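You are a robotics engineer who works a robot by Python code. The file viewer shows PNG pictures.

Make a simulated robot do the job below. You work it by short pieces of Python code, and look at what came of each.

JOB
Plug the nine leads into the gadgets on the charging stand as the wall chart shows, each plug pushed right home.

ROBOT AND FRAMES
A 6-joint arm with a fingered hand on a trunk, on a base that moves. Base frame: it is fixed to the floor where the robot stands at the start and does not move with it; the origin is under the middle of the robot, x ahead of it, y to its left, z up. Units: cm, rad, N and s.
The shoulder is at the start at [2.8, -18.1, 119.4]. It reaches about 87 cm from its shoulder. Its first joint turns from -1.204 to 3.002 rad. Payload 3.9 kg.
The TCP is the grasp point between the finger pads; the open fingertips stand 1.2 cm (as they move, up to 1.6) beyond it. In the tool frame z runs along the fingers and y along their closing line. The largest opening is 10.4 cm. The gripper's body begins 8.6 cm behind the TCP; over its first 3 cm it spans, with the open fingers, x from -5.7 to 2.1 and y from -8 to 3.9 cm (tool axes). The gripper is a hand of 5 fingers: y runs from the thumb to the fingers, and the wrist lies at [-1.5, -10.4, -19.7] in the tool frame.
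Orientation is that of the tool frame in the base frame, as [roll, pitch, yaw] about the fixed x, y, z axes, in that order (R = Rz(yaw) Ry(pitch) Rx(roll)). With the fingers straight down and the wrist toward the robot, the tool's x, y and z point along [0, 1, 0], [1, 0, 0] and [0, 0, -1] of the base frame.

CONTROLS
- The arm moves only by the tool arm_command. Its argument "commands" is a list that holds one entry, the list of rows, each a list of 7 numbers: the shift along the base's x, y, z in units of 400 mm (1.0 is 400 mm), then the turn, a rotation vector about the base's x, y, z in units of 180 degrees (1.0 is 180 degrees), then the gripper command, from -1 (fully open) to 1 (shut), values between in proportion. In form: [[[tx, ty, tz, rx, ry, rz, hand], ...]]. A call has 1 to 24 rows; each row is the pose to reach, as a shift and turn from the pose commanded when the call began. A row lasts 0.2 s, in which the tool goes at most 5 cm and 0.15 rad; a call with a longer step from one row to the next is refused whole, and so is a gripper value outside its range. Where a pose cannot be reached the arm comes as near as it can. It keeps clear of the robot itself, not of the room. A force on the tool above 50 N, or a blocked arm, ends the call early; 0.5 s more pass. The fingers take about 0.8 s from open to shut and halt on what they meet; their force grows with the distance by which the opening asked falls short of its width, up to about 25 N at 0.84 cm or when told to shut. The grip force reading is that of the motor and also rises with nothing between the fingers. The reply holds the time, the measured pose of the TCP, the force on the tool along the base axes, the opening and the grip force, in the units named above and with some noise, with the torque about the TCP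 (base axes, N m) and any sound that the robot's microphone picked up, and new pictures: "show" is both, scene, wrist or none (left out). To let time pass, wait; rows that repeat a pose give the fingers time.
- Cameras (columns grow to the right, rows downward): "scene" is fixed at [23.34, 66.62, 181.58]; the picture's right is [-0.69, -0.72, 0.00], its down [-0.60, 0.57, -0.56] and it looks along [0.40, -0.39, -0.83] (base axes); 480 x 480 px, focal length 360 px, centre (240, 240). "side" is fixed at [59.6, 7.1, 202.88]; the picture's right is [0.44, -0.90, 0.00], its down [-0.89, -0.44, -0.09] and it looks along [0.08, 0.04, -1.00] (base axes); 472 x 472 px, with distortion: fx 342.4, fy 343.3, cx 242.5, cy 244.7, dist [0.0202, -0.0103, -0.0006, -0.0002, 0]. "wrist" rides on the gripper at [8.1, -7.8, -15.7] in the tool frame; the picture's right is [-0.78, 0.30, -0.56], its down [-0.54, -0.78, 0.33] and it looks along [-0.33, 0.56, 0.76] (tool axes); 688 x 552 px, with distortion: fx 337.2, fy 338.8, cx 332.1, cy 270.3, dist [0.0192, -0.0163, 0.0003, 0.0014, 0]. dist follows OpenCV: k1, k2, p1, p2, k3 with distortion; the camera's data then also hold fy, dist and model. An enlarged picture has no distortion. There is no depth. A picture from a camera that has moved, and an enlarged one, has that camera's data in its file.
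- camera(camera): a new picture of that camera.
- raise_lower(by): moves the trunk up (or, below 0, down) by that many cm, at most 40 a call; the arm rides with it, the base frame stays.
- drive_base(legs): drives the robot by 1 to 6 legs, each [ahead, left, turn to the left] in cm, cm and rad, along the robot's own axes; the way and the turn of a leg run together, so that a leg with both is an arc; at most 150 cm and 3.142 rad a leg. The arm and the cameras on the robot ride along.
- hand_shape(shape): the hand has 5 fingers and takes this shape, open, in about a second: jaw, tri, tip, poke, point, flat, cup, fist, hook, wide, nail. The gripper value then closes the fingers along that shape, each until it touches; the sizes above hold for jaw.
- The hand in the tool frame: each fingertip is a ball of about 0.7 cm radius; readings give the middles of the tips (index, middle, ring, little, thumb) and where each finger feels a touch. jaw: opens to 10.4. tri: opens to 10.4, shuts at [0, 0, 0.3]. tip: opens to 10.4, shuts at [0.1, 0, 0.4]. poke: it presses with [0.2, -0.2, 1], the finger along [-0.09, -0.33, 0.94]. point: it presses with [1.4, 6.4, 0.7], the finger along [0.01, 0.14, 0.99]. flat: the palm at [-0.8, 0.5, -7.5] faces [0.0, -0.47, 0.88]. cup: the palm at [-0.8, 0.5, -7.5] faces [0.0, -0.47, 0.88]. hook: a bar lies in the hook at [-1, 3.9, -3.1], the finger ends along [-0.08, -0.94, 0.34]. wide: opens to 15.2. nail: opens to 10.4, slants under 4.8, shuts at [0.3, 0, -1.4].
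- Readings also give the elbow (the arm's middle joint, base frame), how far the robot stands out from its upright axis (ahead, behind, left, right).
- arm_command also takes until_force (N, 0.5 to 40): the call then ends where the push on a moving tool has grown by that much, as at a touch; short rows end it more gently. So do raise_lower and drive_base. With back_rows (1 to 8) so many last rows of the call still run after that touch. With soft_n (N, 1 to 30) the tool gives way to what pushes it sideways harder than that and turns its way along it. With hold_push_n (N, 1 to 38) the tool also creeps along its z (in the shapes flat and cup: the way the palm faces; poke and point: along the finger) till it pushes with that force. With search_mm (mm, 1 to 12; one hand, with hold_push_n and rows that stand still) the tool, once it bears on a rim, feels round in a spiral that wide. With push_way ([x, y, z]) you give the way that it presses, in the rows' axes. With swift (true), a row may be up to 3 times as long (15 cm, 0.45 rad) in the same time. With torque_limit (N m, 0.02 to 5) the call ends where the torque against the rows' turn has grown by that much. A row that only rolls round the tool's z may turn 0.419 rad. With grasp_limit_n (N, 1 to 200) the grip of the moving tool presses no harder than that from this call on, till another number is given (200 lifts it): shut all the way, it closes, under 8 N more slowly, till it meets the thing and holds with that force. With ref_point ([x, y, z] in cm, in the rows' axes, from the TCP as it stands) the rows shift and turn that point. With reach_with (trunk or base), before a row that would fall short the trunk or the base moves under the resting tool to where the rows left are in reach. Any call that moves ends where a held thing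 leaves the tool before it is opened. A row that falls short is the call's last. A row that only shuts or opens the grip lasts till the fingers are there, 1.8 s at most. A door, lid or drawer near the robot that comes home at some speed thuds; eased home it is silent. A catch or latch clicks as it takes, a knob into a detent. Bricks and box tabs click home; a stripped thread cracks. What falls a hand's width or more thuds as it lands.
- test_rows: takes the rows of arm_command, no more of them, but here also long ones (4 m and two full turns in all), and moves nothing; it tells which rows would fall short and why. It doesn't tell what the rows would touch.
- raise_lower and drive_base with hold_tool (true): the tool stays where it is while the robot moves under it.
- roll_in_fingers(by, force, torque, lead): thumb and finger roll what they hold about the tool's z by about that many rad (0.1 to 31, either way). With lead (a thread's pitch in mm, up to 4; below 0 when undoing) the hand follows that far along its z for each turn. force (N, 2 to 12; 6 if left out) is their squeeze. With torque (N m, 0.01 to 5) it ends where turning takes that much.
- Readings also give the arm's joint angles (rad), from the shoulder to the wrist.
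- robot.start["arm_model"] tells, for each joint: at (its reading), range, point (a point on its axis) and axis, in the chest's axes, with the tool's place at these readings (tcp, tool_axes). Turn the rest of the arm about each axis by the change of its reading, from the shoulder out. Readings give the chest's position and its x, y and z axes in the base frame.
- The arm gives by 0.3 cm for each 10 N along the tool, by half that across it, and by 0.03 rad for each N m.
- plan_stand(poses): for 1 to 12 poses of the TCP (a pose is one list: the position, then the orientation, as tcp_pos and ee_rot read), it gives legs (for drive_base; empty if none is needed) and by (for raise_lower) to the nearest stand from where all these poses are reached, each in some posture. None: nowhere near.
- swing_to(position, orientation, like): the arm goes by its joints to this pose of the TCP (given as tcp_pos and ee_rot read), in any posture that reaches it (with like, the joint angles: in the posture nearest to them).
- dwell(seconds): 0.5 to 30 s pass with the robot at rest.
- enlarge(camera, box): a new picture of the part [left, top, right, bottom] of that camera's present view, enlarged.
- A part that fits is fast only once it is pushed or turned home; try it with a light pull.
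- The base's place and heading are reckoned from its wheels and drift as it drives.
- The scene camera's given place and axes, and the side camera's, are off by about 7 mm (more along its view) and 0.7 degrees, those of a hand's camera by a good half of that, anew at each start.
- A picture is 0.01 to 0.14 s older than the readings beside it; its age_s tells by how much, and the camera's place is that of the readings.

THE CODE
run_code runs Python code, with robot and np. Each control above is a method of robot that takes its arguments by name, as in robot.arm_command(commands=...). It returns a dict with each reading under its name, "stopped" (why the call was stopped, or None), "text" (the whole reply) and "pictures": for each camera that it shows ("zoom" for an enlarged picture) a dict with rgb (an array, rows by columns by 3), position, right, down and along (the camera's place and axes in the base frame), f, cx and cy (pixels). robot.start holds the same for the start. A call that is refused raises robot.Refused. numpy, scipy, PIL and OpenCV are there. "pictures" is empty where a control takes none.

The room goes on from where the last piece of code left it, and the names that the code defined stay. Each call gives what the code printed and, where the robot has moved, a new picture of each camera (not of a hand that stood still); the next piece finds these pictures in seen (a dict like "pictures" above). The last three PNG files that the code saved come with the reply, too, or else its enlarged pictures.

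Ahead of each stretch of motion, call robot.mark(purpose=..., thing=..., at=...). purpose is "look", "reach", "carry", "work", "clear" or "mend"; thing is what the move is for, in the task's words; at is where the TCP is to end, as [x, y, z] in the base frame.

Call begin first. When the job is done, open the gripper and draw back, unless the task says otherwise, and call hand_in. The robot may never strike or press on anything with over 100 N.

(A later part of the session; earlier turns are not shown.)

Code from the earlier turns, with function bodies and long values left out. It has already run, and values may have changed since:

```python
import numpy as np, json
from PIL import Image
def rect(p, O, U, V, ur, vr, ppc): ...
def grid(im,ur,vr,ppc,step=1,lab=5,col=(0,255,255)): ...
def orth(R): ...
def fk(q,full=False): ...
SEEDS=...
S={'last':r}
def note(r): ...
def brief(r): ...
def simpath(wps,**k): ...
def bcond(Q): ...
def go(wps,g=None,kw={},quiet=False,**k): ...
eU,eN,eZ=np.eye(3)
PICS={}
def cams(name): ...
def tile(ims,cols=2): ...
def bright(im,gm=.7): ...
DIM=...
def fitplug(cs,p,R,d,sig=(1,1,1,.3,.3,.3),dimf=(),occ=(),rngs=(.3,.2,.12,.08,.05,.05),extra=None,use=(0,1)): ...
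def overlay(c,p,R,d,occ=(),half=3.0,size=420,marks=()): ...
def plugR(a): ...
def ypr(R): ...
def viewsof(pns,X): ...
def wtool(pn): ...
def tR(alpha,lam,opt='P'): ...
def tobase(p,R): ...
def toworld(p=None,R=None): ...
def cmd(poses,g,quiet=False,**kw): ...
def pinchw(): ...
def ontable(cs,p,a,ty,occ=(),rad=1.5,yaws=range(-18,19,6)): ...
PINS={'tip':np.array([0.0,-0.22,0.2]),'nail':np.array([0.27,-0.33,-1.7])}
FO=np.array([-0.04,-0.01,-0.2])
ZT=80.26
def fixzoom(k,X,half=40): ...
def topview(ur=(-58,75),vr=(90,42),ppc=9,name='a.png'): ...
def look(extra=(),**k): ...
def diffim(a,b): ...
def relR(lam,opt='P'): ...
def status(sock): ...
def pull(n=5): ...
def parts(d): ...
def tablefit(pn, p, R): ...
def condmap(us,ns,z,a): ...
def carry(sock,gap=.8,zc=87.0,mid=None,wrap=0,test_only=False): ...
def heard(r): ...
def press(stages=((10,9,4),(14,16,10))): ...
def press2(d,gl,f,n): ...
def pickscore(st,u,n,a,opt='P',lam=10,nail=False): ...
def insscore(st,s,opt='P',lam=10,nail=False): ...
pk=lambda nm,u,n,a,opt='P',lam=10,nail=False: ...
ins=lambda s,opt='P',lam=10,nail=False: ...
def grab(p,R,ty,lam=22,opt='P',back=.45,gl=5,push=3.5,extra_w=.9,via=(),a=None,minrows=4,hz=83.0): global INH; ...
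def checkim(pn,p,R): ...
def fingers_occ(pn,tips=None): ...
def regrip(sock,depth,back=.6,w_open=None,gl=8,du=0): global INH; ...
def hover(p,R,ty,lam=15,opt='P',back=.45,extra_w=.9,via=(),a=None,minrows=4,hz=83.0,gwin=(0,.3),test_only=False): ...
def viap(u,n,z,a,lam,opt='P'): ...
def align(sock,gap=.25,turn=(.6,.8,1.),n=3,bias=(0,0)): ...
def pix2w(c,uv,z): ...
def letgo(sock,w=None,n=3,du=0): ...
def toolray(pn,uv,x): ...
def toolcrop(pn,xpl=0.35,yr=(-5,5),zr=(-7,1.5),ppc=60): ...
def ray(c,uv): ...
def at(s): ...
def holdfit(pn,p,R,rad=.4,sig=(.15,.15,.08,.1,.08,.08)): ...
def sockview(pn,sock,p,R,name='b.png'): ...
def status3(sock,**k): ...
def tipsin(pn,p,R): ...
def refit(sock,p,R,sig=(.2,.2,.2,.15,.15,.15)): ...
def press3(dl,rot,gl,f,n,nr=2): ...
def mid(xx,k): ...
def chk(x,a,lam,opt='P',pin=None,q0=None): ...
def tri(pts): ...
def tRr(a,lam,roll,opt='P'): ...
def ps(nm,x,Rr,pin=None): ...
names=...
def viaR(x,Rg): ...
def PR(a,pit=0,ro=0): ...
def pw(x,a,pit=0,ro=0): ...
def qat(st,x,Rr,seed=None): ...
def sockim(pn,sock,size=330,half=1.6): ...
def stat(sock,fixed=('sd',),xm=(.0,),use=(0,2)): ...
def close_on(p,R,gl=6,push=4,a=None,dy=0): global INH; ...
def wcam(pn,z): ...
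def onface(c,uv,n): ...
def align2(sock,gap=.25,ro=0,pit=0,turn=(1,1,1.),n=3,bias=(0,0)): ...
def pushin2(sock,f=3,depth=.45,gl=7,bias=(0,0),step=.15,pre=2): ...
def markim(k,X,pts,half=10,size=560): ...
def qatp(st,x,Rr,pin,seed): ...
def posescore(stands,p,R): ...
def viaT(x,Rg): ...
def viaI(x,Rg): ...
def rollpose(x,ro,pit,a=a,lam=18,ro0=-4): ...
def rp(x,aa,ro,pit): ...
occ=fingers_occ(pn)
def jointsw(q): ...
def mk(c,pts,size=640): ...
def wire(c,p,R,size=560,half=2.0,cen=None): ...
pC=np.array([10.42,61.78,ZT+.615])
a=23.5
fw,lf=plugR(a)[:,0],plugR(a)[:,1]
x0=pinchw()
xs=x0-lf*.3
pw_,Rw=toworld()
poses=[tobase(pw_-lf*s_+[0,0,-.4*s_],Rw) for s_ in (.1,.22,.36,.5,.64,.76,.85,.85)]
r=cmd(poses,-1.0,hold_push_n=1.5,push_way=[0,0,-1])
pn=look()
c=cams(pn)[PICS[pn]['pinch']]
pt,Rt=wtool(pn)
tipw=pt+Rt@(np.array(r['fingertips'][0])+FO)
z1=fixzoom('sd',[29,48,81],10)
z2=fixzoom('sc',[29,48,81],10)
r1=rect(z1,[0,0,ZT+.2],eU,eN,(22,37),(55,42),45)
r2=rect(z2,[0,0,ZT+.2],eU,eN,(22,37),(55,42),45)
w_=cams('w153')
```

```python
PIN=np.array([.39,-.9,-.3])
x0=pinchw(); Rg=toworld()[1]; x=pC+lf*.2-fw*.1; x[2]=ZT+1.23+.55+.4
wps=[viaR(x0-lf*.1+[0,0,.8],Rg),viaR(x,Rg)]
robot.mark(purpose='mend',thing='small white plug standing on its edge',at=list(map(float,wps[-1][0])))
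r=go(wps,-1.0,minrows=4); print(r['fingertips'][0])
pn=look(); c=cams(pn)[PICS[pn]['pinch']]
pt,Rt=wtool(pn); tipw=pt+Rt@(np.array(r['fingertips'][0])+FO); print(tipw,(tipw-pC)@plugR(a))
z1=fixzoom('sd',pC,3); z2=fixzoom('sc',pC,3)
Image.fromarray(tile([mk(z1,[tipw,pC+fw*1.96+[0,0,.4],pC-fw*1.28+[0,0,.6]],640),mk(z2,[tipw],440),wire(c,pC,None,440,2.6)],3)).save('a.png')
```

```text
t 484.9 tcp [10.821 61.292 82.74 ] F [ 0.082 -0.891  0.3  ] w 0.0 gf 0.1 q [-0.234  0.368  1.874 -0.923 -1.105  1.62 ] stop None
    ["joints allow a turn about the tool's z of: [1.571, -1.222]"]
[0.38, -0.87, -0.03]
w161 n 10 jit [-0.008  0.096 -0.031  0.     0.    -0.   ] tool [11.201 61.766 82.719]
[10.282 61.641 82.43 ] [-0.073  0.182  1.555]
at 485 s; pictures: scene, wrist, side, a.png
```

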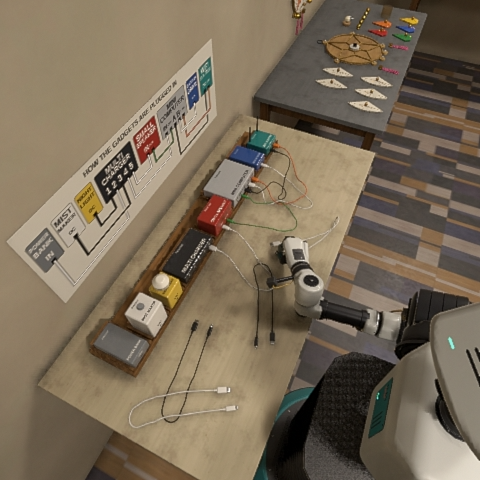

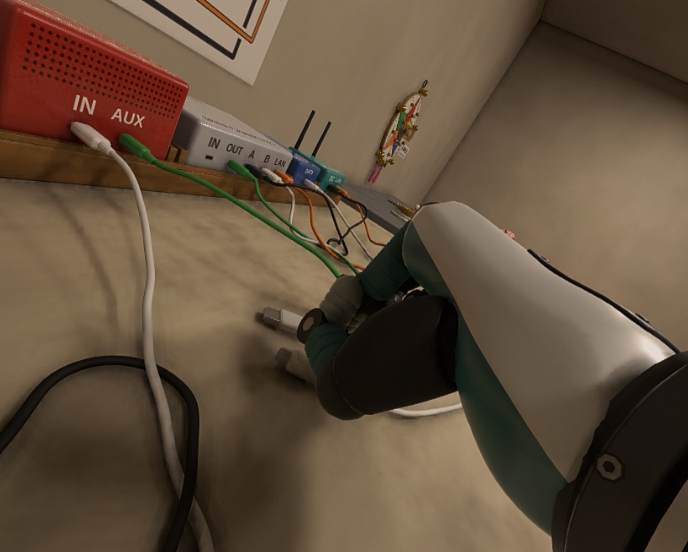

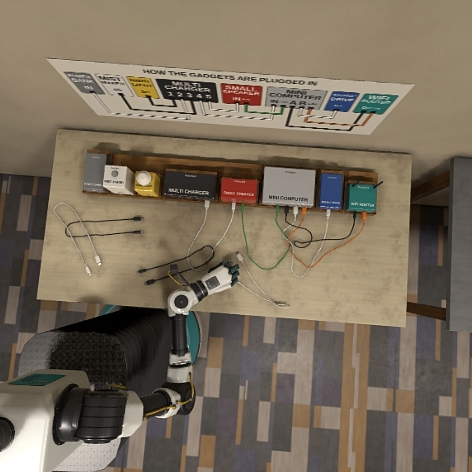

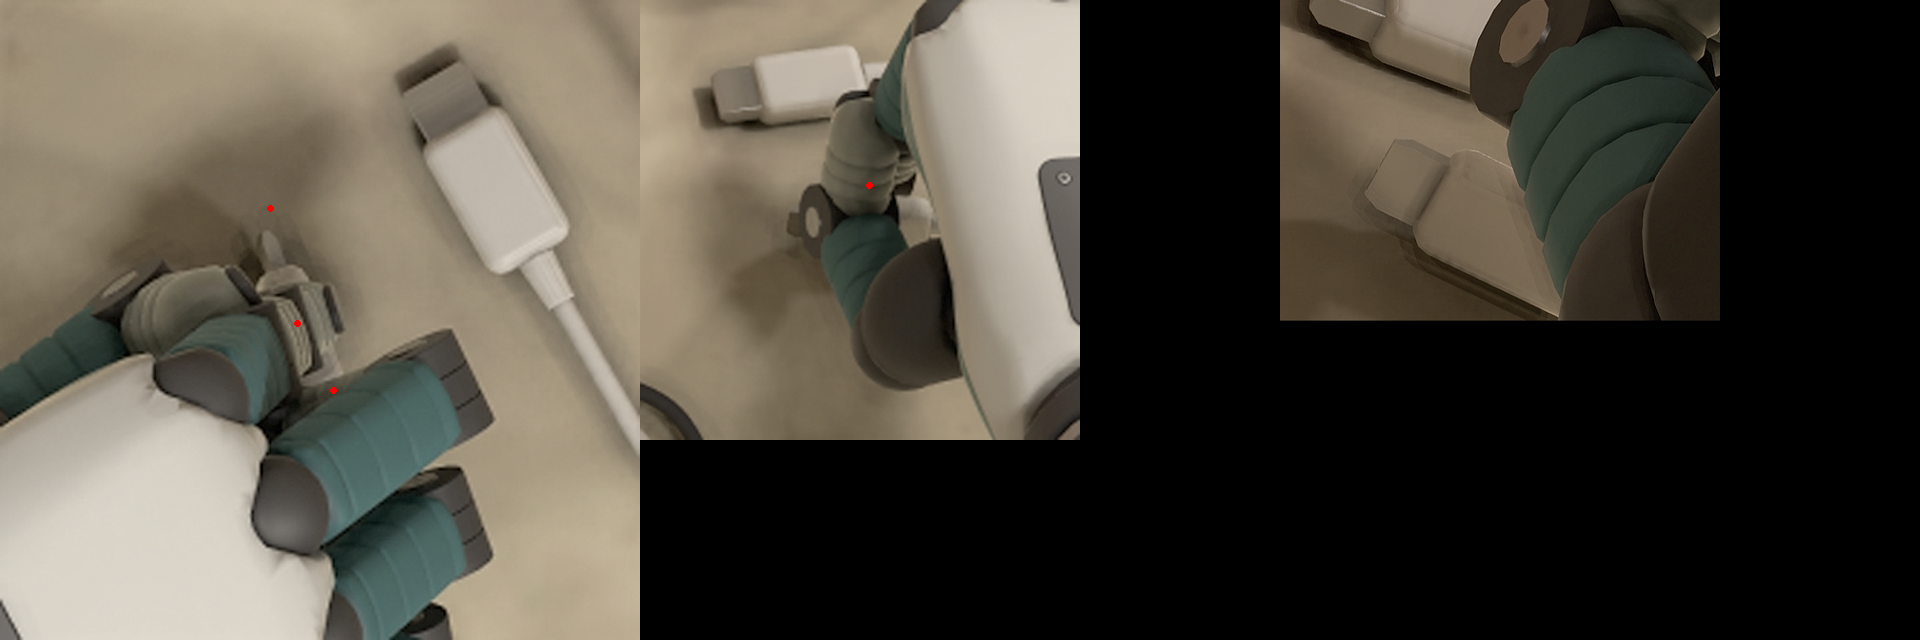

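```python
x0=pinchw(); _,Rw=toworld(); xs=x0+lf*.1-fw*.3
poses=[viaR([xs[0],xs[1],z_],Rw) for z_ in np.arange(x0[2]-.12,ZT+1.1,-.1)]
r=cmd(poses,-1.0,until_force=1.3); print((pinchw()-pC)@plugR(a),r['fingertips'][0])
pw_,Rw=toworld()
poses=[tobase(pw_+lf*s_+[0,0,z_],Rw) for s_,z_ in ((.15,0),(.35,0),(.6,-.02),(.85,-.07),(1.1,-.15))]
r=cmd(poses,-1.0); print(r['fingertips'][0])
pn=look(); c=cams(pn)[PICS[pn]['pinch']]
pt,Rt=wtool(pn); tipw=pt+Rt@(np.array(r['fingertips'][0])+FO); print(tipw,(tipw-pC)@plugR(a))
z1=fixzoom('sd',pC,3); z2=fixzoom('sc',pC,3)
Image.fromarray(tile([mk(z1,[tipw],560),mk(z2,[tipw],560),wire(c,pC,None,560,2.6)],3)).save('a.png')
```

```text
t 486.9 tcp [10.85  60.872 82.32 ] F [-0.361  1.     0.7  ] w 0.0 gf 0.1 q [-0.248  0.374  1.869 -0.929 -1.1    1.641] stop stopped in row 7: the force on the tool changed by as much as was asked; the commanded pose now lies on the row's line, as far along as the tool got
    ['touch: [[0.29, -1.23, 0.43], -, -, -, -]', "joints allow a turn about the tool's z of: [1.571, -1.222]", "stopped in row 7: the force on the tool changed by as much as was asked; the commanded pose now lies on the row's line, as far along as the tool got"]
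[-0.435  0.389  1.186] [0.41, -0.64, -0.02]
t 488.4 tcp [ 9.994 60.358 82.03 ] F [-0.834 -0.211  0.7  ] w 0.0 gf 0.0 q [-0.258  0.339  1.878 -0.962 -1.093  1.635] stop None
    ["joints allow a turn about the tool's z of: [1.571, -1.222]"]
[0.2, 0.38, 0.37]
w162 n 10 jit [ 0.179  0.05  -0.032  0.    -0.001 -0.   ] tool [10.321 60.984 82.061]
[10.577 61.32  82.175] [-0.485  0.04   1.3  ]
at 489 s; pictures: scene, wrist, side, a.png
```

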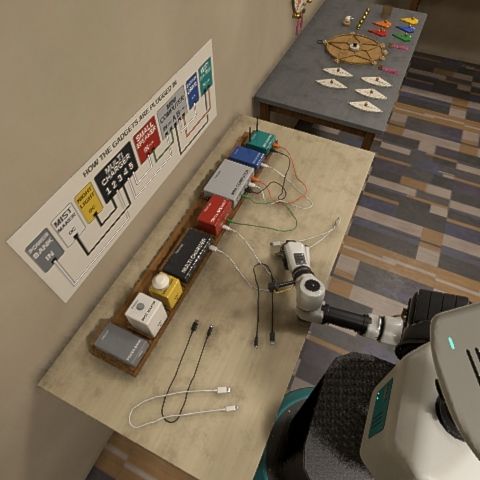

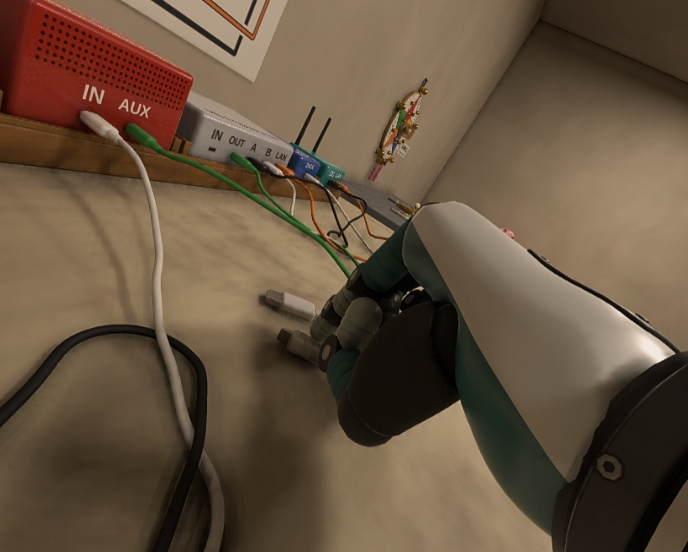

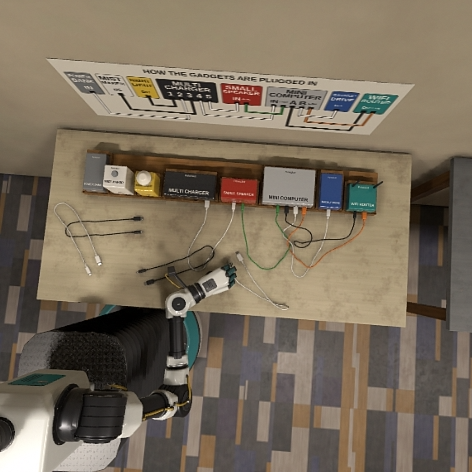

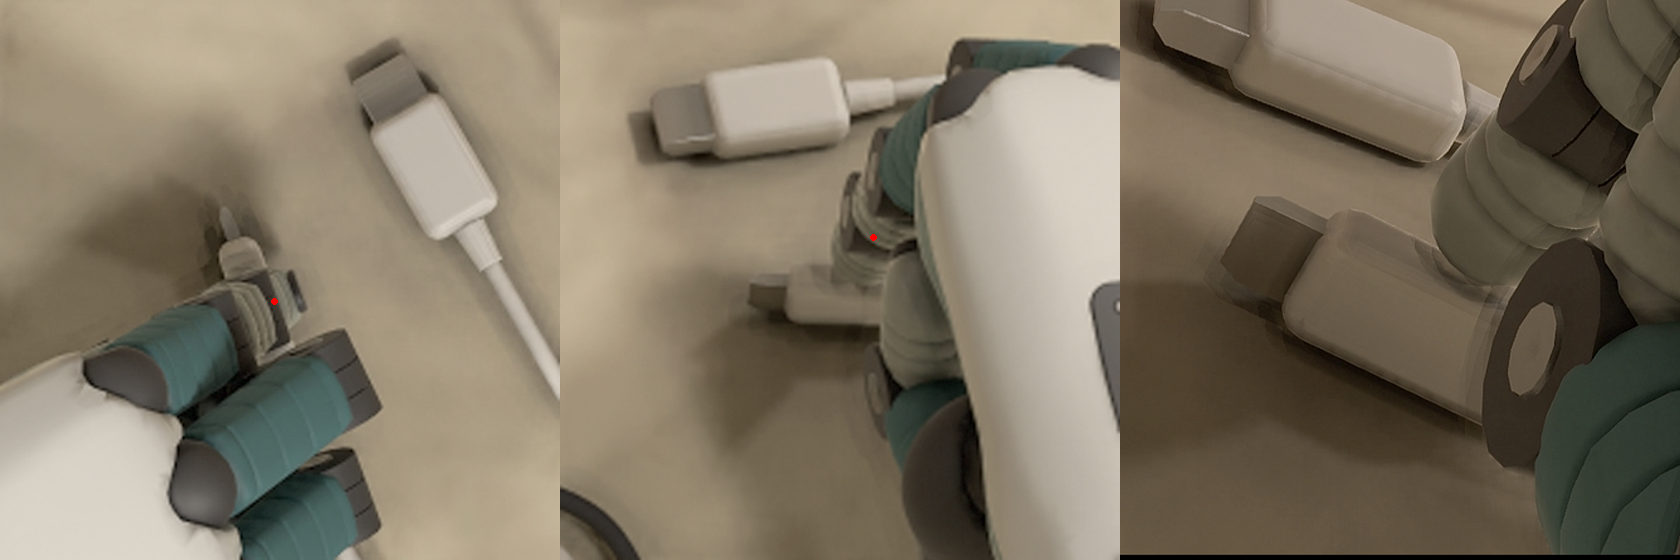

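```python
PIN=np.array(S['last']['fingertips'][0])+FO
x0=pinchw(); _,Rw=toworld()
r=cmd([viaR(x0+[0,0,.2],Rw),viaR(x0+lf*.2+[0,0,.25],Rw),viaR(x0+lf*.35+fw*.1+[0,0,.25],Rw),viaR(x0+lf*.35+fw*.1+[0,0,.25],Rw)],-1.0,grasp_limit_n=200); print(r['fingertips'])
pn=look(); c=cams(pn)[PICS[pn]['pinch']]
pt,Rt=wtool(pn); tipw=pt+Rt@(np.array(r['fingertips'][0])+FO); print(tipw,(tipw-pC)@plugR(a))
z1=fixzoom('sd',pC,3); z2=fixzoom('sc',pC,3)
Image.fromarray(tile([mk(z1,[tipw],560),mk(z2,[tipw],560),wire(c,pC,None,560,2.6)],3)).save('a.png')
```

```text
t 489.8 tcp [ 9.592 60.29  82.41 ] F [ 0.272 -1.502 -0.3  ] w 0.0 gf 0.1 q [-0.258  0.326  1.894 -0.965 -1.1    1.618] stop None
    ["joints allow a turn about the tool's z of: [1.571, -1.222]"]
[[0.36, -0.14, 0.22], [-0.99, -0.41, -4.63], [-2.44, -0.71, -5.45], [-3.67, -0.95, -6.17], [0.58, -0.25, -4.14]]
w163 n 10 jit [ 0.065  0.077 -0.066 -0.    -0.001  0.001] tool [ 9.976 60.944 82.362]
[ 9.705 61.166 82.31 ] [-0.278  0.9    1.435]
at 490 s; pictures: scene, wrist, side, a.png
```

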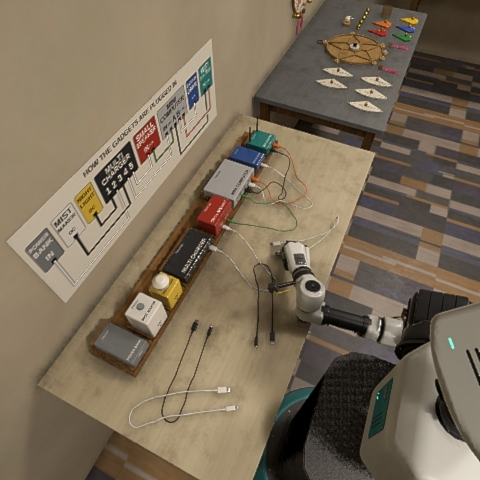

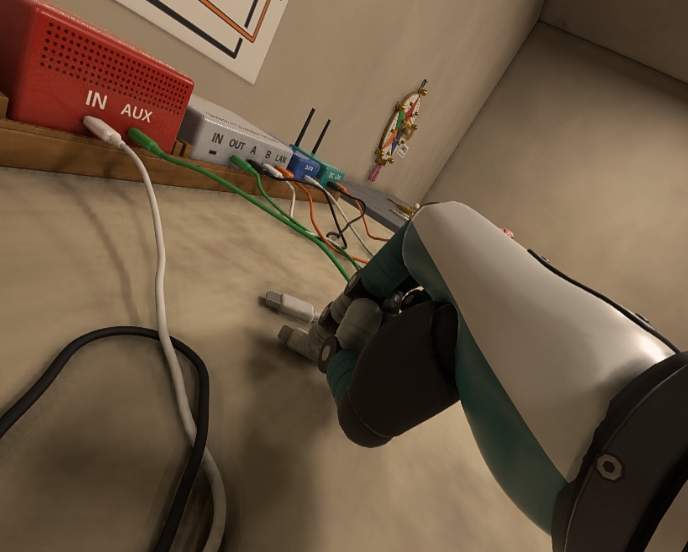

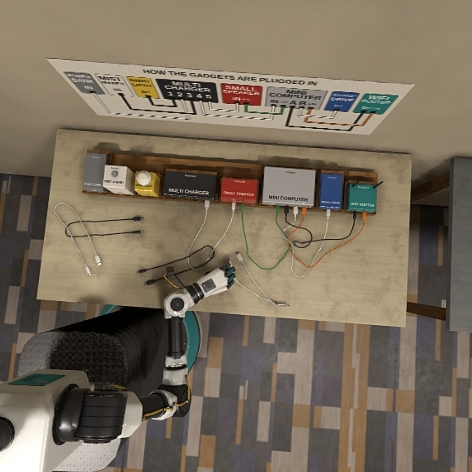

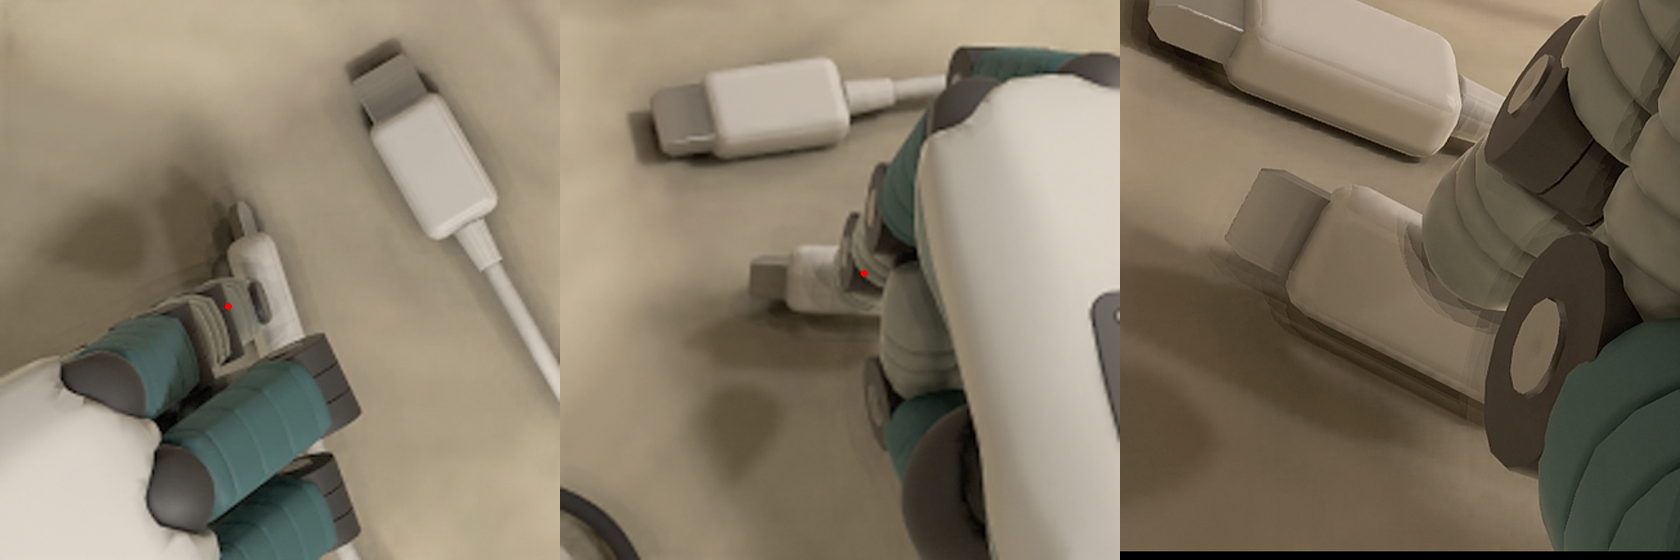

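```python
dA=DIM['A']; pA0=np.array([13.7,63.8,ZT+.45])
cs=viewsof(['w153'],pA0)+viewsof([pn],pA0)+[fixzoom('sd',pA0),fixzoom('sc',pA0)]
pA,RA,_,inf=ontable(cs[2:],[13.7,63.8],35,'A'); print(pA,ypr(RA),inf['inl'])
pA,RA,_,inf=fitplug([cs[0]]+cs[2:],pA,RA,dA,sig=(.3,.3,.06,.06,.04,.15),rngs=(.15,.1,.08,.05,.05)); print(pA,ypr(RA),inf['inl'])
Image.fromarray(tile([overlay(x,pA,RA,dA,size=400) for x in cs],len(cs))).save('b.png')
m,im=topview((-12,36),(86,44),24,'a.png')
```

```text
[13.385 64.218 80.663] [34.5 -0.  -1.8] [0.47, 0.65]
[13.407 64.192 80.665] [34.4  0.1 -1.3] [0.91, 0.52, 0.58]
at 490 s; pictures: b.png, a.png
```

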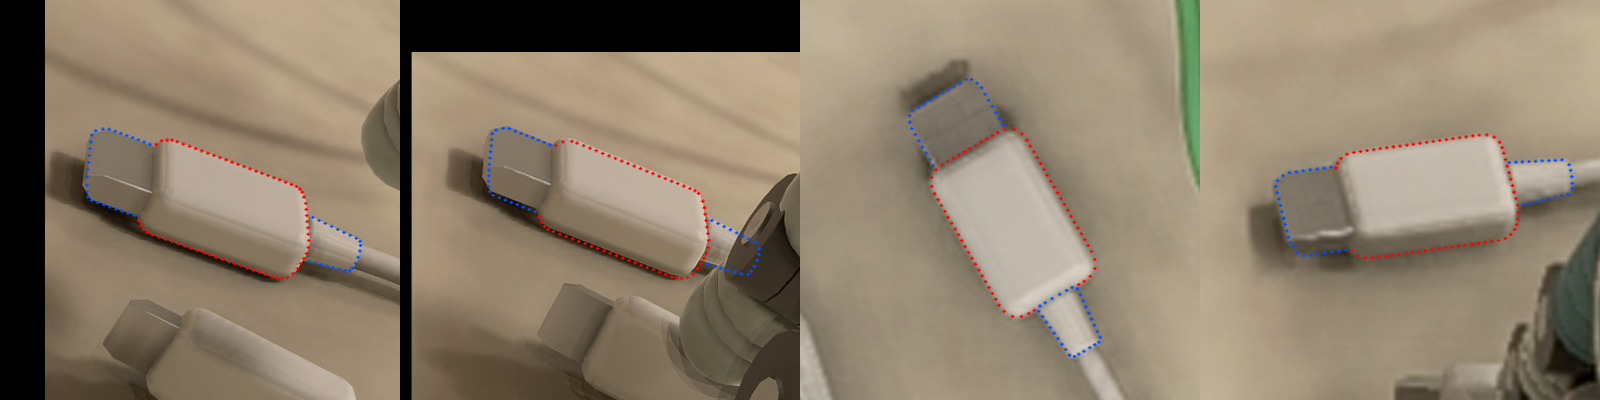

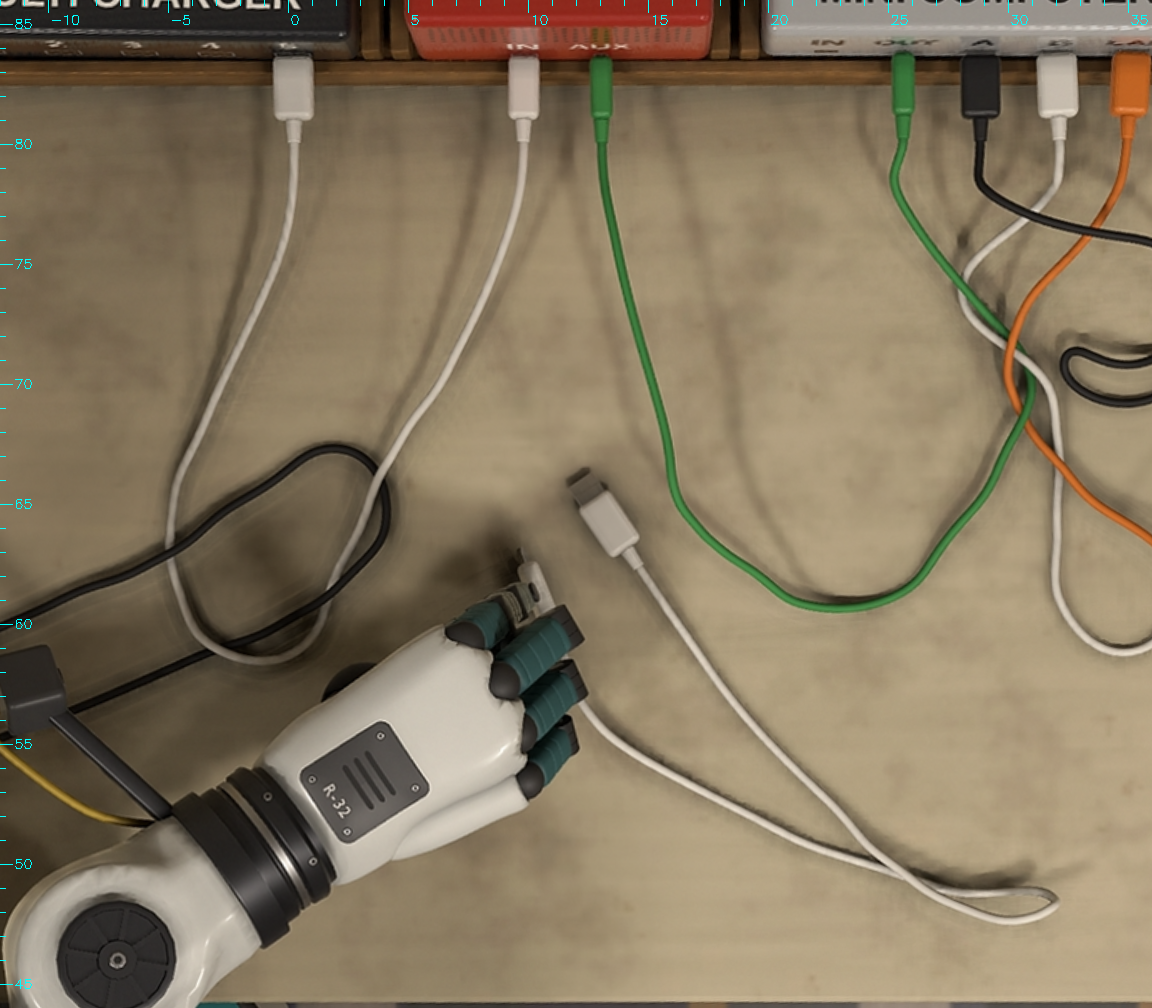

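```python
PIN=np.array(S['last']['fingertips'][0])+FO; _,Rw=toworld()
def at_(lat,h,x=-.35): q=pC+lf*lat+fw*x; q[2]=ZT+h; return q
wps=[viaR(at_(.3,2.3),Rw),viaR(at_(-.9,2.15),Rw),viaR(at_(-1.1,1.15),Rw),viaR(at_(-.6,1.0),Rw),viaR(at_(1.35,1.0),Rw)]
robot.mark(purpose='mend',thing='small white plug, to make room beside the big one',at=list(map(float,wps[-1][0])))
r=go(wps,-1.0,vmax=.9,kw=dict(until_force=4)); print(r['fingertips'][0])
pn=look(); c=cams(pn)[PICS[pn]['pinch']]
pt,Rt=wtool(pn); tipw=pt+Rt@(np.array(r['fingertips'][0])+FO); print(tipw,(tipw-pC)@plugR(a))
z1=fixzoom('sd',pC,3); z2=fixzoom('sc',pC,3)
Image.fromarray(tile([mk(z1,[tipw],560),mk(z2,[tipw],560),wire(c,pC+lf*2,None,560,2.6)],3)).save('a.png')
```

```text
t 492.3 tcp [ 9.004 60.24  81.1  ] F [-0.393  0.368  0.   ] w 0.0 gf 0.0 q [-0.262  0.302  1.862 -1.004 -1.075  1.648] stop None
    ["joints allow a turn about the tool's z of: [1.571, -1.396]"]
[0.25, -0.18, 0.19]
w164 n 9 jit [ 0.21  -0.025  0.062  0.    -0.    -0.001] tool [ 9.515 60.764 81.183]
[ 9.261 60.869 81.112] [-0.374  1.426  0.237]
at 492 s; pictures: scene, wrist, side, a.png
```

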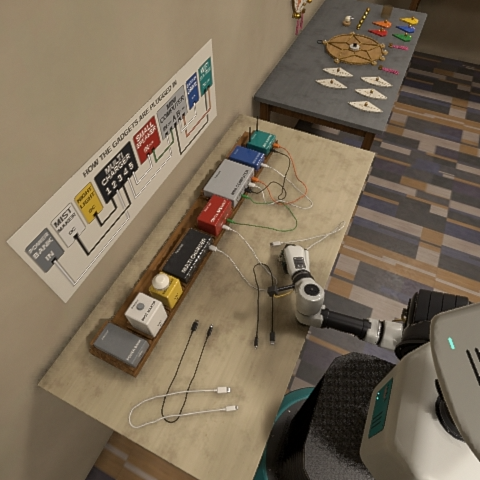

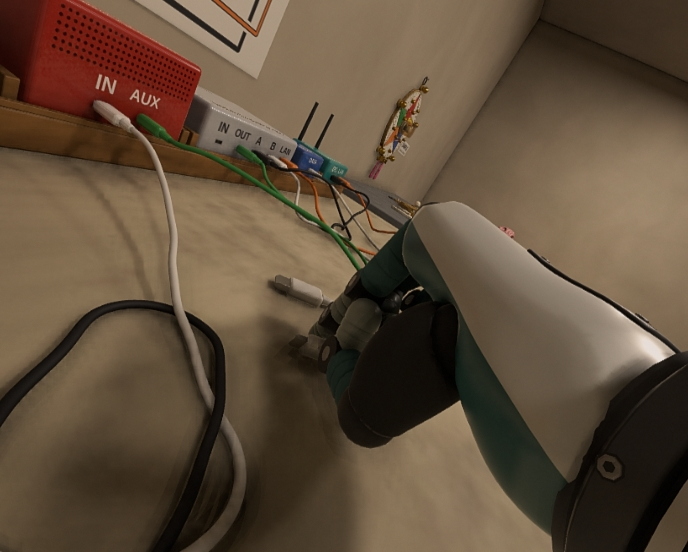

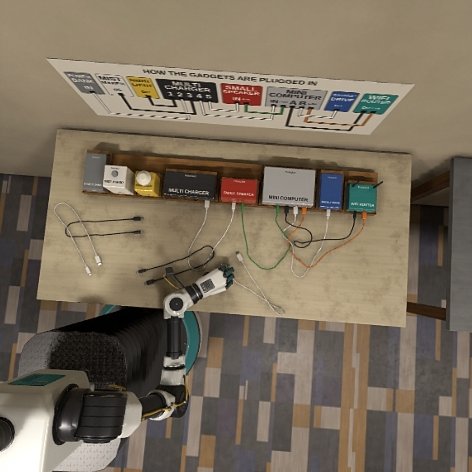

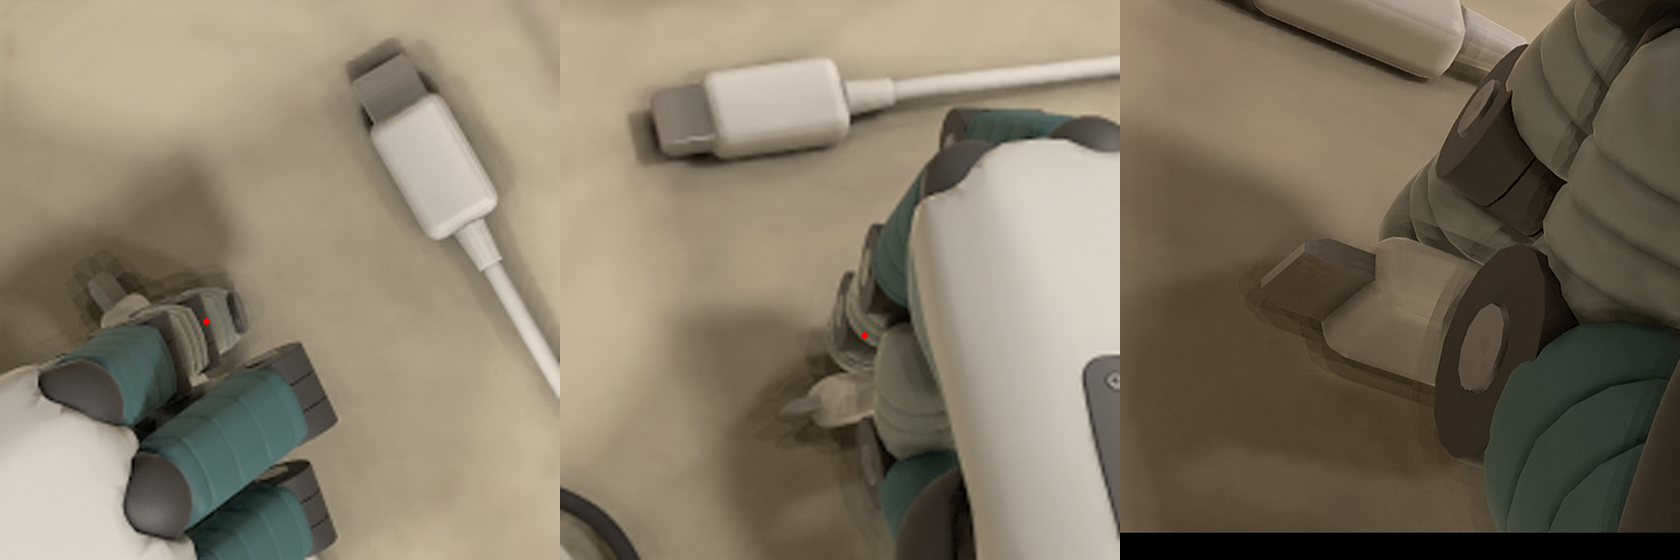

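```python
x0=pinchw(); _,Rw=toworld(); aA=float(ypr(RA)[0])
Rg=tR(aA-5,24); xa=pA-RA[:,0]*.85
wps=[viaR(x0-lf*.5+[0,0,1.5],Rw),tobase(np.array([xa[0]-.6,xa[1]-.6,85.6])-Rg@PINS['nail'],Rg)]
Q=simpath(wps); print(bcond(Q))
robot.mark(purpose='reach',thing='big plug of a white lead',at=list(map(float,tobase(xa-Rg@PINS['nail'],Rg)[0])))
r=go(wps,-1.0)
r=note(robot.hand_shape(shape='nail')); S['g']=-1.; PIN=PINS['nail']; print(r['fingertips'])
r=hover(pA,RA,'A',lam=24,back=.85,a=aA-5,extra_w=.8,hz=82.6,gwin=(0,.4)); print(r['fingertips'])
pn=look(); c=cams(pn)[PICS[pn]['pinch']]; occ=fingers_occ(pn)
pA,RA,_,inf=fitplug([c],pA,RA,dA,sig=(.3,.3,.03,.04,.02,.1),occ=occ,rngs=(.2,.15,.1,.07,.05)); print(pA,ypr(RA),inf['inl'],tipsin(pn,pA,RA))
m,im=topview((-2,36),(72,44),20,'b.png')
Image.fromarray(bright(overlay(c,pA,RA,dA,occ,size=600,half=3.5))).save('a.png')
```

```text
rows 7 err 0.0422 margin 0.45 min|j6| 0.95 maxstep 0.33 end [-0.502  1.242  2.035  0.235 -0.952  2.084]
[-0.356 -0.367 -0.348 -0.274 -0.2   -0.119 -0.    -0.035]
Traceback (most recent call last):
  File "code319", line 6, in <module>
    r=go(wps,-1.0)
  File "code27", line 6, in go
    if not t.startswith('every row'): raise Exception(t)
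                                      ^^^^^^^^^^^^^^^^^^
Exception: would fall short: row 7 (row 7: the arm can't take that pose from this posture; short by 0.3 cm and 0.087 rad; the last pose is in reach with the trunk moved by 5.0 cm; with reach_with the robot looks for a place from which the rows are in reach)
fingertips at the last pose, as now bent (base frame): [[63.1, 11.1, 83.9], [61.0, 8.9, 87.9], [59.6, 7.7, 88.0], [58.7, 6.7, 88.2], [62.1, 10.1, 88.0]]
at 492 s; pictures: scene, wrist, side
```

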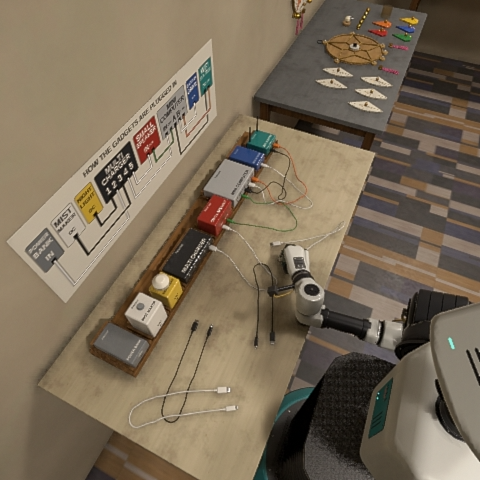

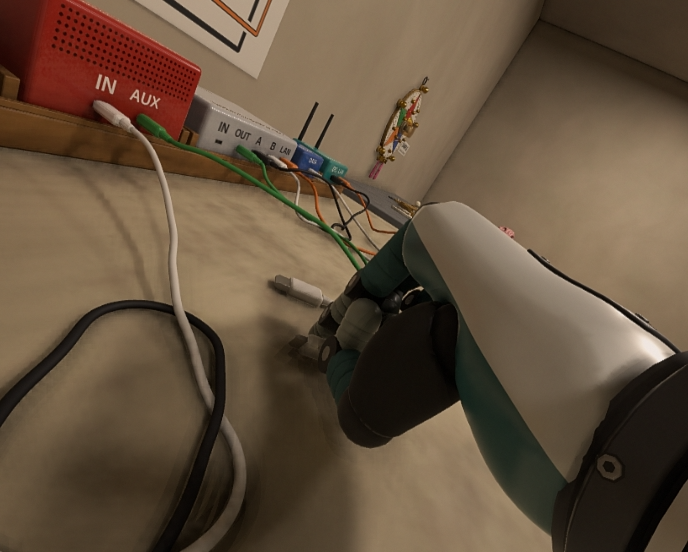

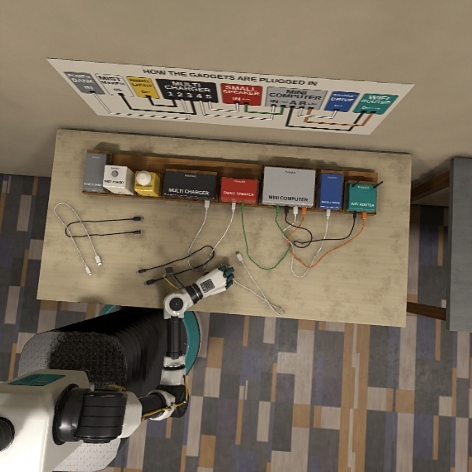

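```python
poses_={'pickA':([13.9,63.5,80.9],30,22),'hovA':([13.5,63,85.5],30,22),'m1':([7,57.5,85],55,22),'m2':([-1,59,85.5],35,22),'m3':([-3.5,68,87],5,22),'C4':([-2.45,80,84.5],-4,22),'pickC':([9,59,81],40,20),'pickC2':([11,58,81],10,20),'PIN':([22.2,80.5,84.5],0,20)}
q0=np.array(S['last']['joint angles']); seed=SEEDS[0]
print(' '*22,' '.join(k.rjust(6) for k in poses_))
for st in [(-33.45,20.3,2.2,0),(-33.45,20.3,2.2,5),(-33.45,20.3,2.2,10),(-33.45,14,2.2,0),(-33.45,14,2.2,4),(-33.45,12,2.2,0),(-40,16,2.2,0),(-40,16,2.2,4),(-29,9,0,0),(-33,10,2,0)]:
    row=[]
    for k,(x,al,lam) in poses_.items():
        Rg=tR(al,lam); row.append(posescore([(st[0],st[1],np.radians(st[2]),st[3])],np.array(x)-Rg@PINS['nail'],Rg)[0])
    print(str(st).ljust(22),' '.join('%6.2f'%v for v in row))
```

```text
pickA   hovA     m1     m2     m3     C4  pickC pickC2    PIN
(-33.45, 20.3, 2.2, 0)   0.02  -1.00  -1.00  -0.60  -1.00  -1.00  -1.00  -1.00  -0.55
(-33.45, 20.3, 2.2, 5)  -0.04   0.00  -1.00  -0.80  -1.00  -1.00  -1.00  -0.36  -0.60
(-33.45, 20.3, 2.2, 10)  -0.31  -0.06  -1.00  -1.00  -1.00  -1.00  -1.00  -0.59  -0.60
(-33.45, 14, 2.2, 0)    -0.14   0.10  -1.00  -0.86  -1.00  -1.00   0.03  -0.43  -1.00
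(-33.45, 14, 2.2, 4)    -0.30  -0.10  -1.00  -1.00  -1.00  -1.00  -0.21  -0.57  -1.00
(-33.45, 12, 2.2, 0)    -0.25  -0.06   0.03  -0.91  -1.00  -1.00  -0.12  -0.52  -1.00
(-40, 16, 2.2, 0)        0.26   0.13  -1.00   0.09  -1.00  -1.00  -1.00  -1.00  -1.00
(-40, 16, 2.2, 4)        0.05   0.22  -1.00  -0.19  -1.00  -1.00   0.04  -0.08  -1.00
(-29, 9, 0, 0)          -0.73  -0.65  -0.37  -1.00  -1.00  -1.00  -0.73  -1.00  -1.00
(-33, 10, 2, 0)         -0.38  -0.24   0.21  -1.00  -1.00  -1.00  -0.29  -0.64  -1.00
at 492 s; pictures: none, as the robot has not moved
```

```python
import types
g_=globals(); used={}
for nm,f in list(g_.items()):
    if isinstance(f,types.FunctionType) and f.__globals__ is g_:
        def names(co):
            s=set(co.co_names)
            for k_ in co.co_consts:
                if isinstance(k_,types.CodeType): s|=names(k_)
            return s
        for n_ in names(f.__code__):
            if n_ in g_ and not isinstance(g_[n_],types.ModuleType): used.setdefault(n_,[]).append(nm)
for n_ in ['q0','p0','res','cs','d','a','c','x','k','m','r','st','seed','mk','lf','fw','wire','rp','out','occ','im','z1','z2','r1','r2','w_','pt','Rt','Rw','pw_','wps','poses','row','al','lam','Rg','x0','xs','xa','v','best','e','hz','ims','at_','dA','pA','RA','inf','g_','f','nm','n_','names','used','Q','ro','du','p','R','p1','R1','p2','R2','tipw','pn','ue','ne','ae','Rg0']:
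    if n_ in used: print(n_,used[n_])
```

```text
q0 ['fk', 'allik', 'bfk']
x ['solve', 'fitplug', 'at']
k ['walk']
lf ['at_']
fw ['wire', 'at_']
Rg ['at', 'mid']
xs ['rmap', 'show']
best ['rmap']
used ['walk']
Rg0 ['rp']
at 492 s; pictures: none, as the robot has not moved
```

```python
am=robot.start['arm_model']; print(type(am), am.keys() if hasattr(am,'keys') else None)
js=am['joints'] if 'joints' in am else None; print(js)
print(robot.start['joint angles'])
```

```text
<class 'dict'> dict_keys(['at', 'range', 'point', 'axis', 'slides', 'tcp', 'tool_axes'])
None
[0.539, 1.021, 0.0, 2.213, 1.019, -1.744, 0.543]
at 492 s; pictures: none, as the robot has not moved
```

```python
q0=np.array(am['at'],float); print(q0)
r=S['last']; pc_,Rc_=fk(np.array(r['joint angles']))[:2]; print(np.array(r['chest position'])+orth(np.array(r['chest axes']).T)@pc_, r['tcp_pos'])
# keep a copy of the globals that my helpers rely on
KEEP={n_:g_[n_] for n_ in ('q0','th','U','N','Z','PR','pw','ps','pk','ins') if n_ in g_}
def sttab(poses_,stands):
    print(' '*22,' '.join(k.rjust(6) for k in poses_))
    sts=[(s_[0],s_[1],np.radians(s_[2]),s_[3]) for s_ in stands]; cols=[]
    for k,v in poses_.items():
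        Rg=tR(v[1],v[2],v[3] if len(v)>3 else 'P'); cols.append(posescore(sts,np.array(v[0])-Rg@PINS['nail'],Rg))
    for i,s_ in enumerate(stands): print(str(s_).ljust(22),' '.join('%6.2f'%c_[i] for c_ in cols))
sttab(poses_,[(-33.45,20.3,2.2,0),(-33.45,20.3,2.2,5),(-33.45,20.3,2.2,10),(-33.45,14,2.2,0),(-33.45,14,2.2,4),(-33.45,12,2.2,0),(-40,16,2.2,0),(-40,16,2.2,4),(-40,20,2.2,0),(-40,20,2.2,4),(-29,9,0,0),(-33,10,2,0)])
```

```text
[ 0.539  1.021  0.     2.213  1.019 -1.744  0.543]
[59.256 13.577 81.491] [59.39, 13.52, 81.1]
                        pickA   hovA     m1     m2     m3     C4  pickC pickC2    PIN
(-33.45, 20.3, 2.2, 0)   0.24  -1.00  -1.00   0.18   0.12   0.39  -1.00   0.25   0.33
(-33.45, 20.3, 2.2, 5)   0.41   0.24  -1.00   0.32   0.07   0.39   0.30   0.40   0.20
(-33.45, 20.3, 2.2, 10)   0.49   0.41   0.23   0.46   0.05   0.39   0.45   0.52  -0.02
(-33.45, 14, 2.2, 0)     0.44   0.33  -1.00   0.36   0.28   0.32   0.33   0.41  -1.00
(-33.45, 14, 2.2, 4)     0.52   0.42   0.22   0.43   0.25   0.24   0.44   0.49  -1.00
(-33.45, 12, 2.2, 0)     0.48   0.39   0.16   0.40   0.34   0.21   0.38   0.45  -1.00
(-40, 16, 2.2, 0)        0.34   0.18  -1.00   0.21   0.39   0.40   0.14   0.29  -1.00
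(-40, 16, 2.2, 4)        0.41   0.31  -1.00   0.32   0.50   0.32   0.31   0.40  -1.00
(-40, 20, 2.2, 0)        0.17  -1.00  -1.00  -1.00   0.34   0.52  -1.00   0.09   0.05
(-40, 20, 2.2, 4)        0.32   0.10  -1.00   0.20   0.45   0.50   0.15   0.29  -1.00
(-29, 9, 0, 0)           0.57   0.52   0.39   0.23   0.12  -0.17   0.52   0.56  -1.00
(-33, 10, 2, 0)          0.52   0.45   0.27   0.45   0.36   0.05   0.44   0.50  -1.00
at 492 s; pictures: none, as the robot has not moved
```

```python
Rg=tR(aA-5,22); xa=pA-RA[:,0]*.85
robot.mark(purpose='reach',thing='big plug of a white lead',at=list(map(float,tobase(xa-Rg@PINS['nail'],Rg)[0])))
r=note(robot.raise_lower(by=6)); brief(r)
wps=[tobase(np.array([xa[0]-.4,xa[1]-.4,85.8])-Rg@PINS['nail'],Rg)]
Q=simpath(wps); print(bcond(Q))
r=go(wps,-1.0)
r=note(robot.hand_shape(shape='nail')); S['g']=-1.; PIN=PINS['nail']; print(r['fingertips'])
pn=look(); m,im=topview((-2,36),(72,44),20,'b.png')
```

```text
t 493.7 tcp [ 9.123 60.161 87.2  ] F [ 0.223  0.02  -0.5  ] w 0.0 gf 0.0 q [-0.267  0.291  1.831 -1.016 -1.063  1.642] stop None
rows 6 err 0.0001 margin 0.61 min|j6| 1.03 maxstep 0.24 end [-0.263  0.807  1.86   0.156 -1.034  1.622]
[-0.355 -0.362 -0.382 -0.343 -0.3   -0.275 -0.264]
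t 495.3 tcp [13.122 62.98  84.17 ] F [-0.373  0.145 -0.4  ] w 0.0 gf 0.1 q [-0.272  0.82   1.878  0.159 -1.044  1.637] stop None
    ["joints allow a turn about the tool's z of: [1.396, -0.873]"]
[[0.01, 5.04, 0.54], [-0.99, -0.41, -4.63], [-2.44, -0.71, -5.45], [-3.62, -0.76, -6.17], [0.02, -5.63, 0.29]]
w165 n 19 jit [-0.041  0.088  0.059  0.001  0.002 -0.001] tool [13.27  63.506 84.037]
at 501 s; pictures: scene, wrist, side, b.png
```

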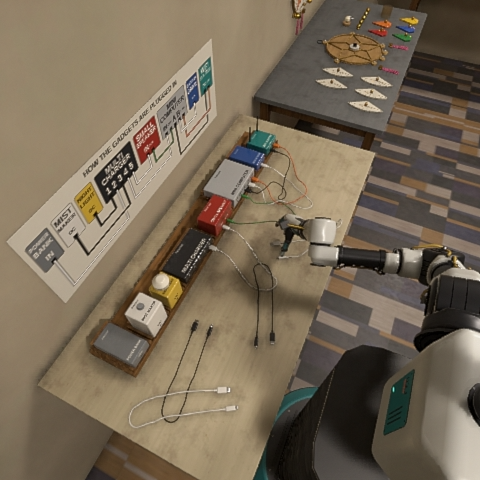

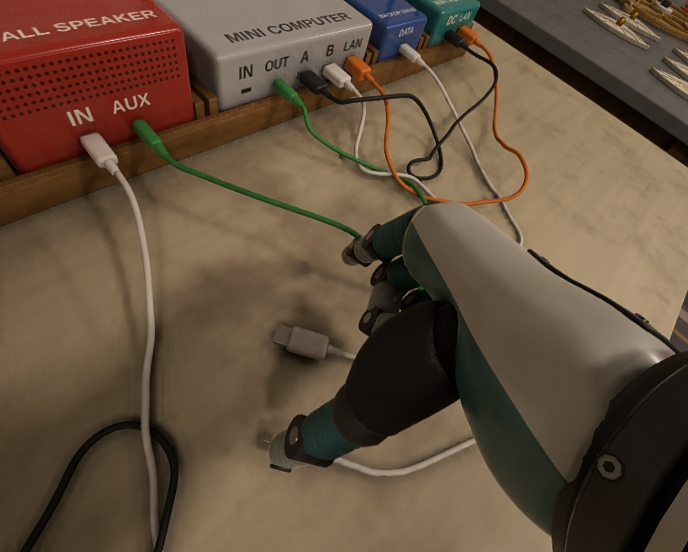

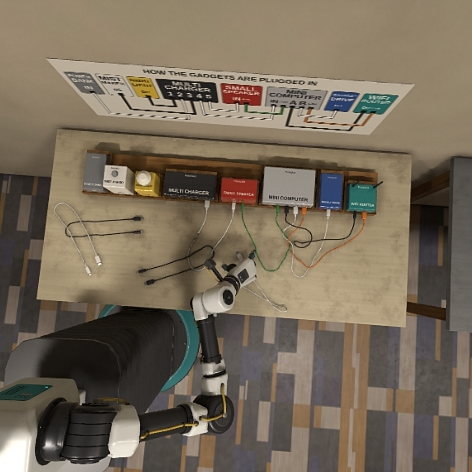

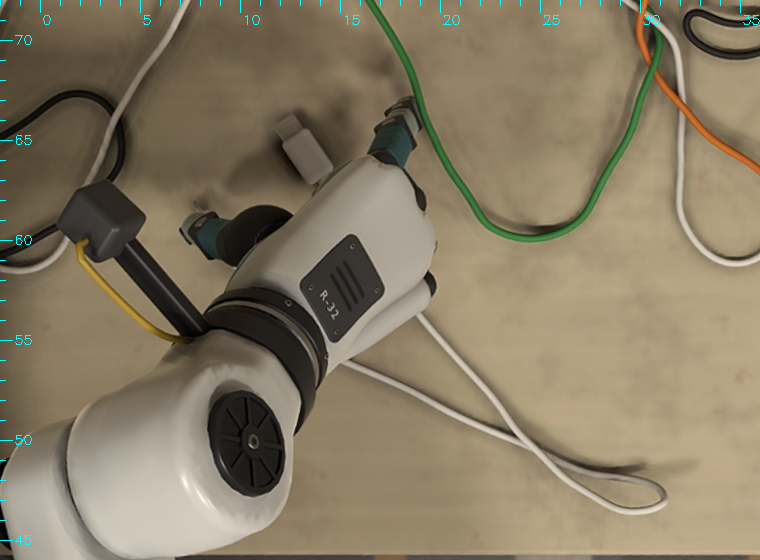

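```python
r=hover(pA,RA,'A',lam=22,back=.85,a=aA-5,extra_w=.8,hz=82.6,gwin=(0,.35)); print(r['fingertips'])
pn=look(); c=cams(pn)[PICS[pn]['pinch']]; occ=fingers_occ(pn)
pA,RA,_,inf=fitplug([c],pA,RA,dA,sig=(.3,.3,.03,.04,.02,.1),occ=occ,rngs=(.2,.15,.1,.07,.05)); print(pA,ypr(RA),inf['inl'],tipsin(pn,pA,RA))
Image.fromarray(bright(overlay(c,pA,RA,dA,occ,size=600,half=3.5))).save('a.png')
```

```text
rows 1 err 0.0000 margin 0.65 min|j6| 0.97 maxstep 0.11 end [-0.227  0.731  1.757  0.119 -0.965  1.559]
cond -0.2530661021253695
w 2.38 None pinch [13.889 63.395 82.467]
[[0.3, 1.64, -1.51], [-0.98, -0.32, -4.94], [-2.41, -0.66, -5.69], [-3.62, -0.76, -6.17], [0.15, -1.95, -1.57]]
w166 n 9 jit [-0.077  0.03   0.073  0.    -0.     0.   ] tool [13.839 63.759 80.867]
[13.397 64.211 80.659] [34.2  0.1 -0.9] [0.96] [-1.154 -1.741  1.856 -1.019  1.85   1.93 ]
at 506 s; pictures: scene, wrist, side, a.png
```

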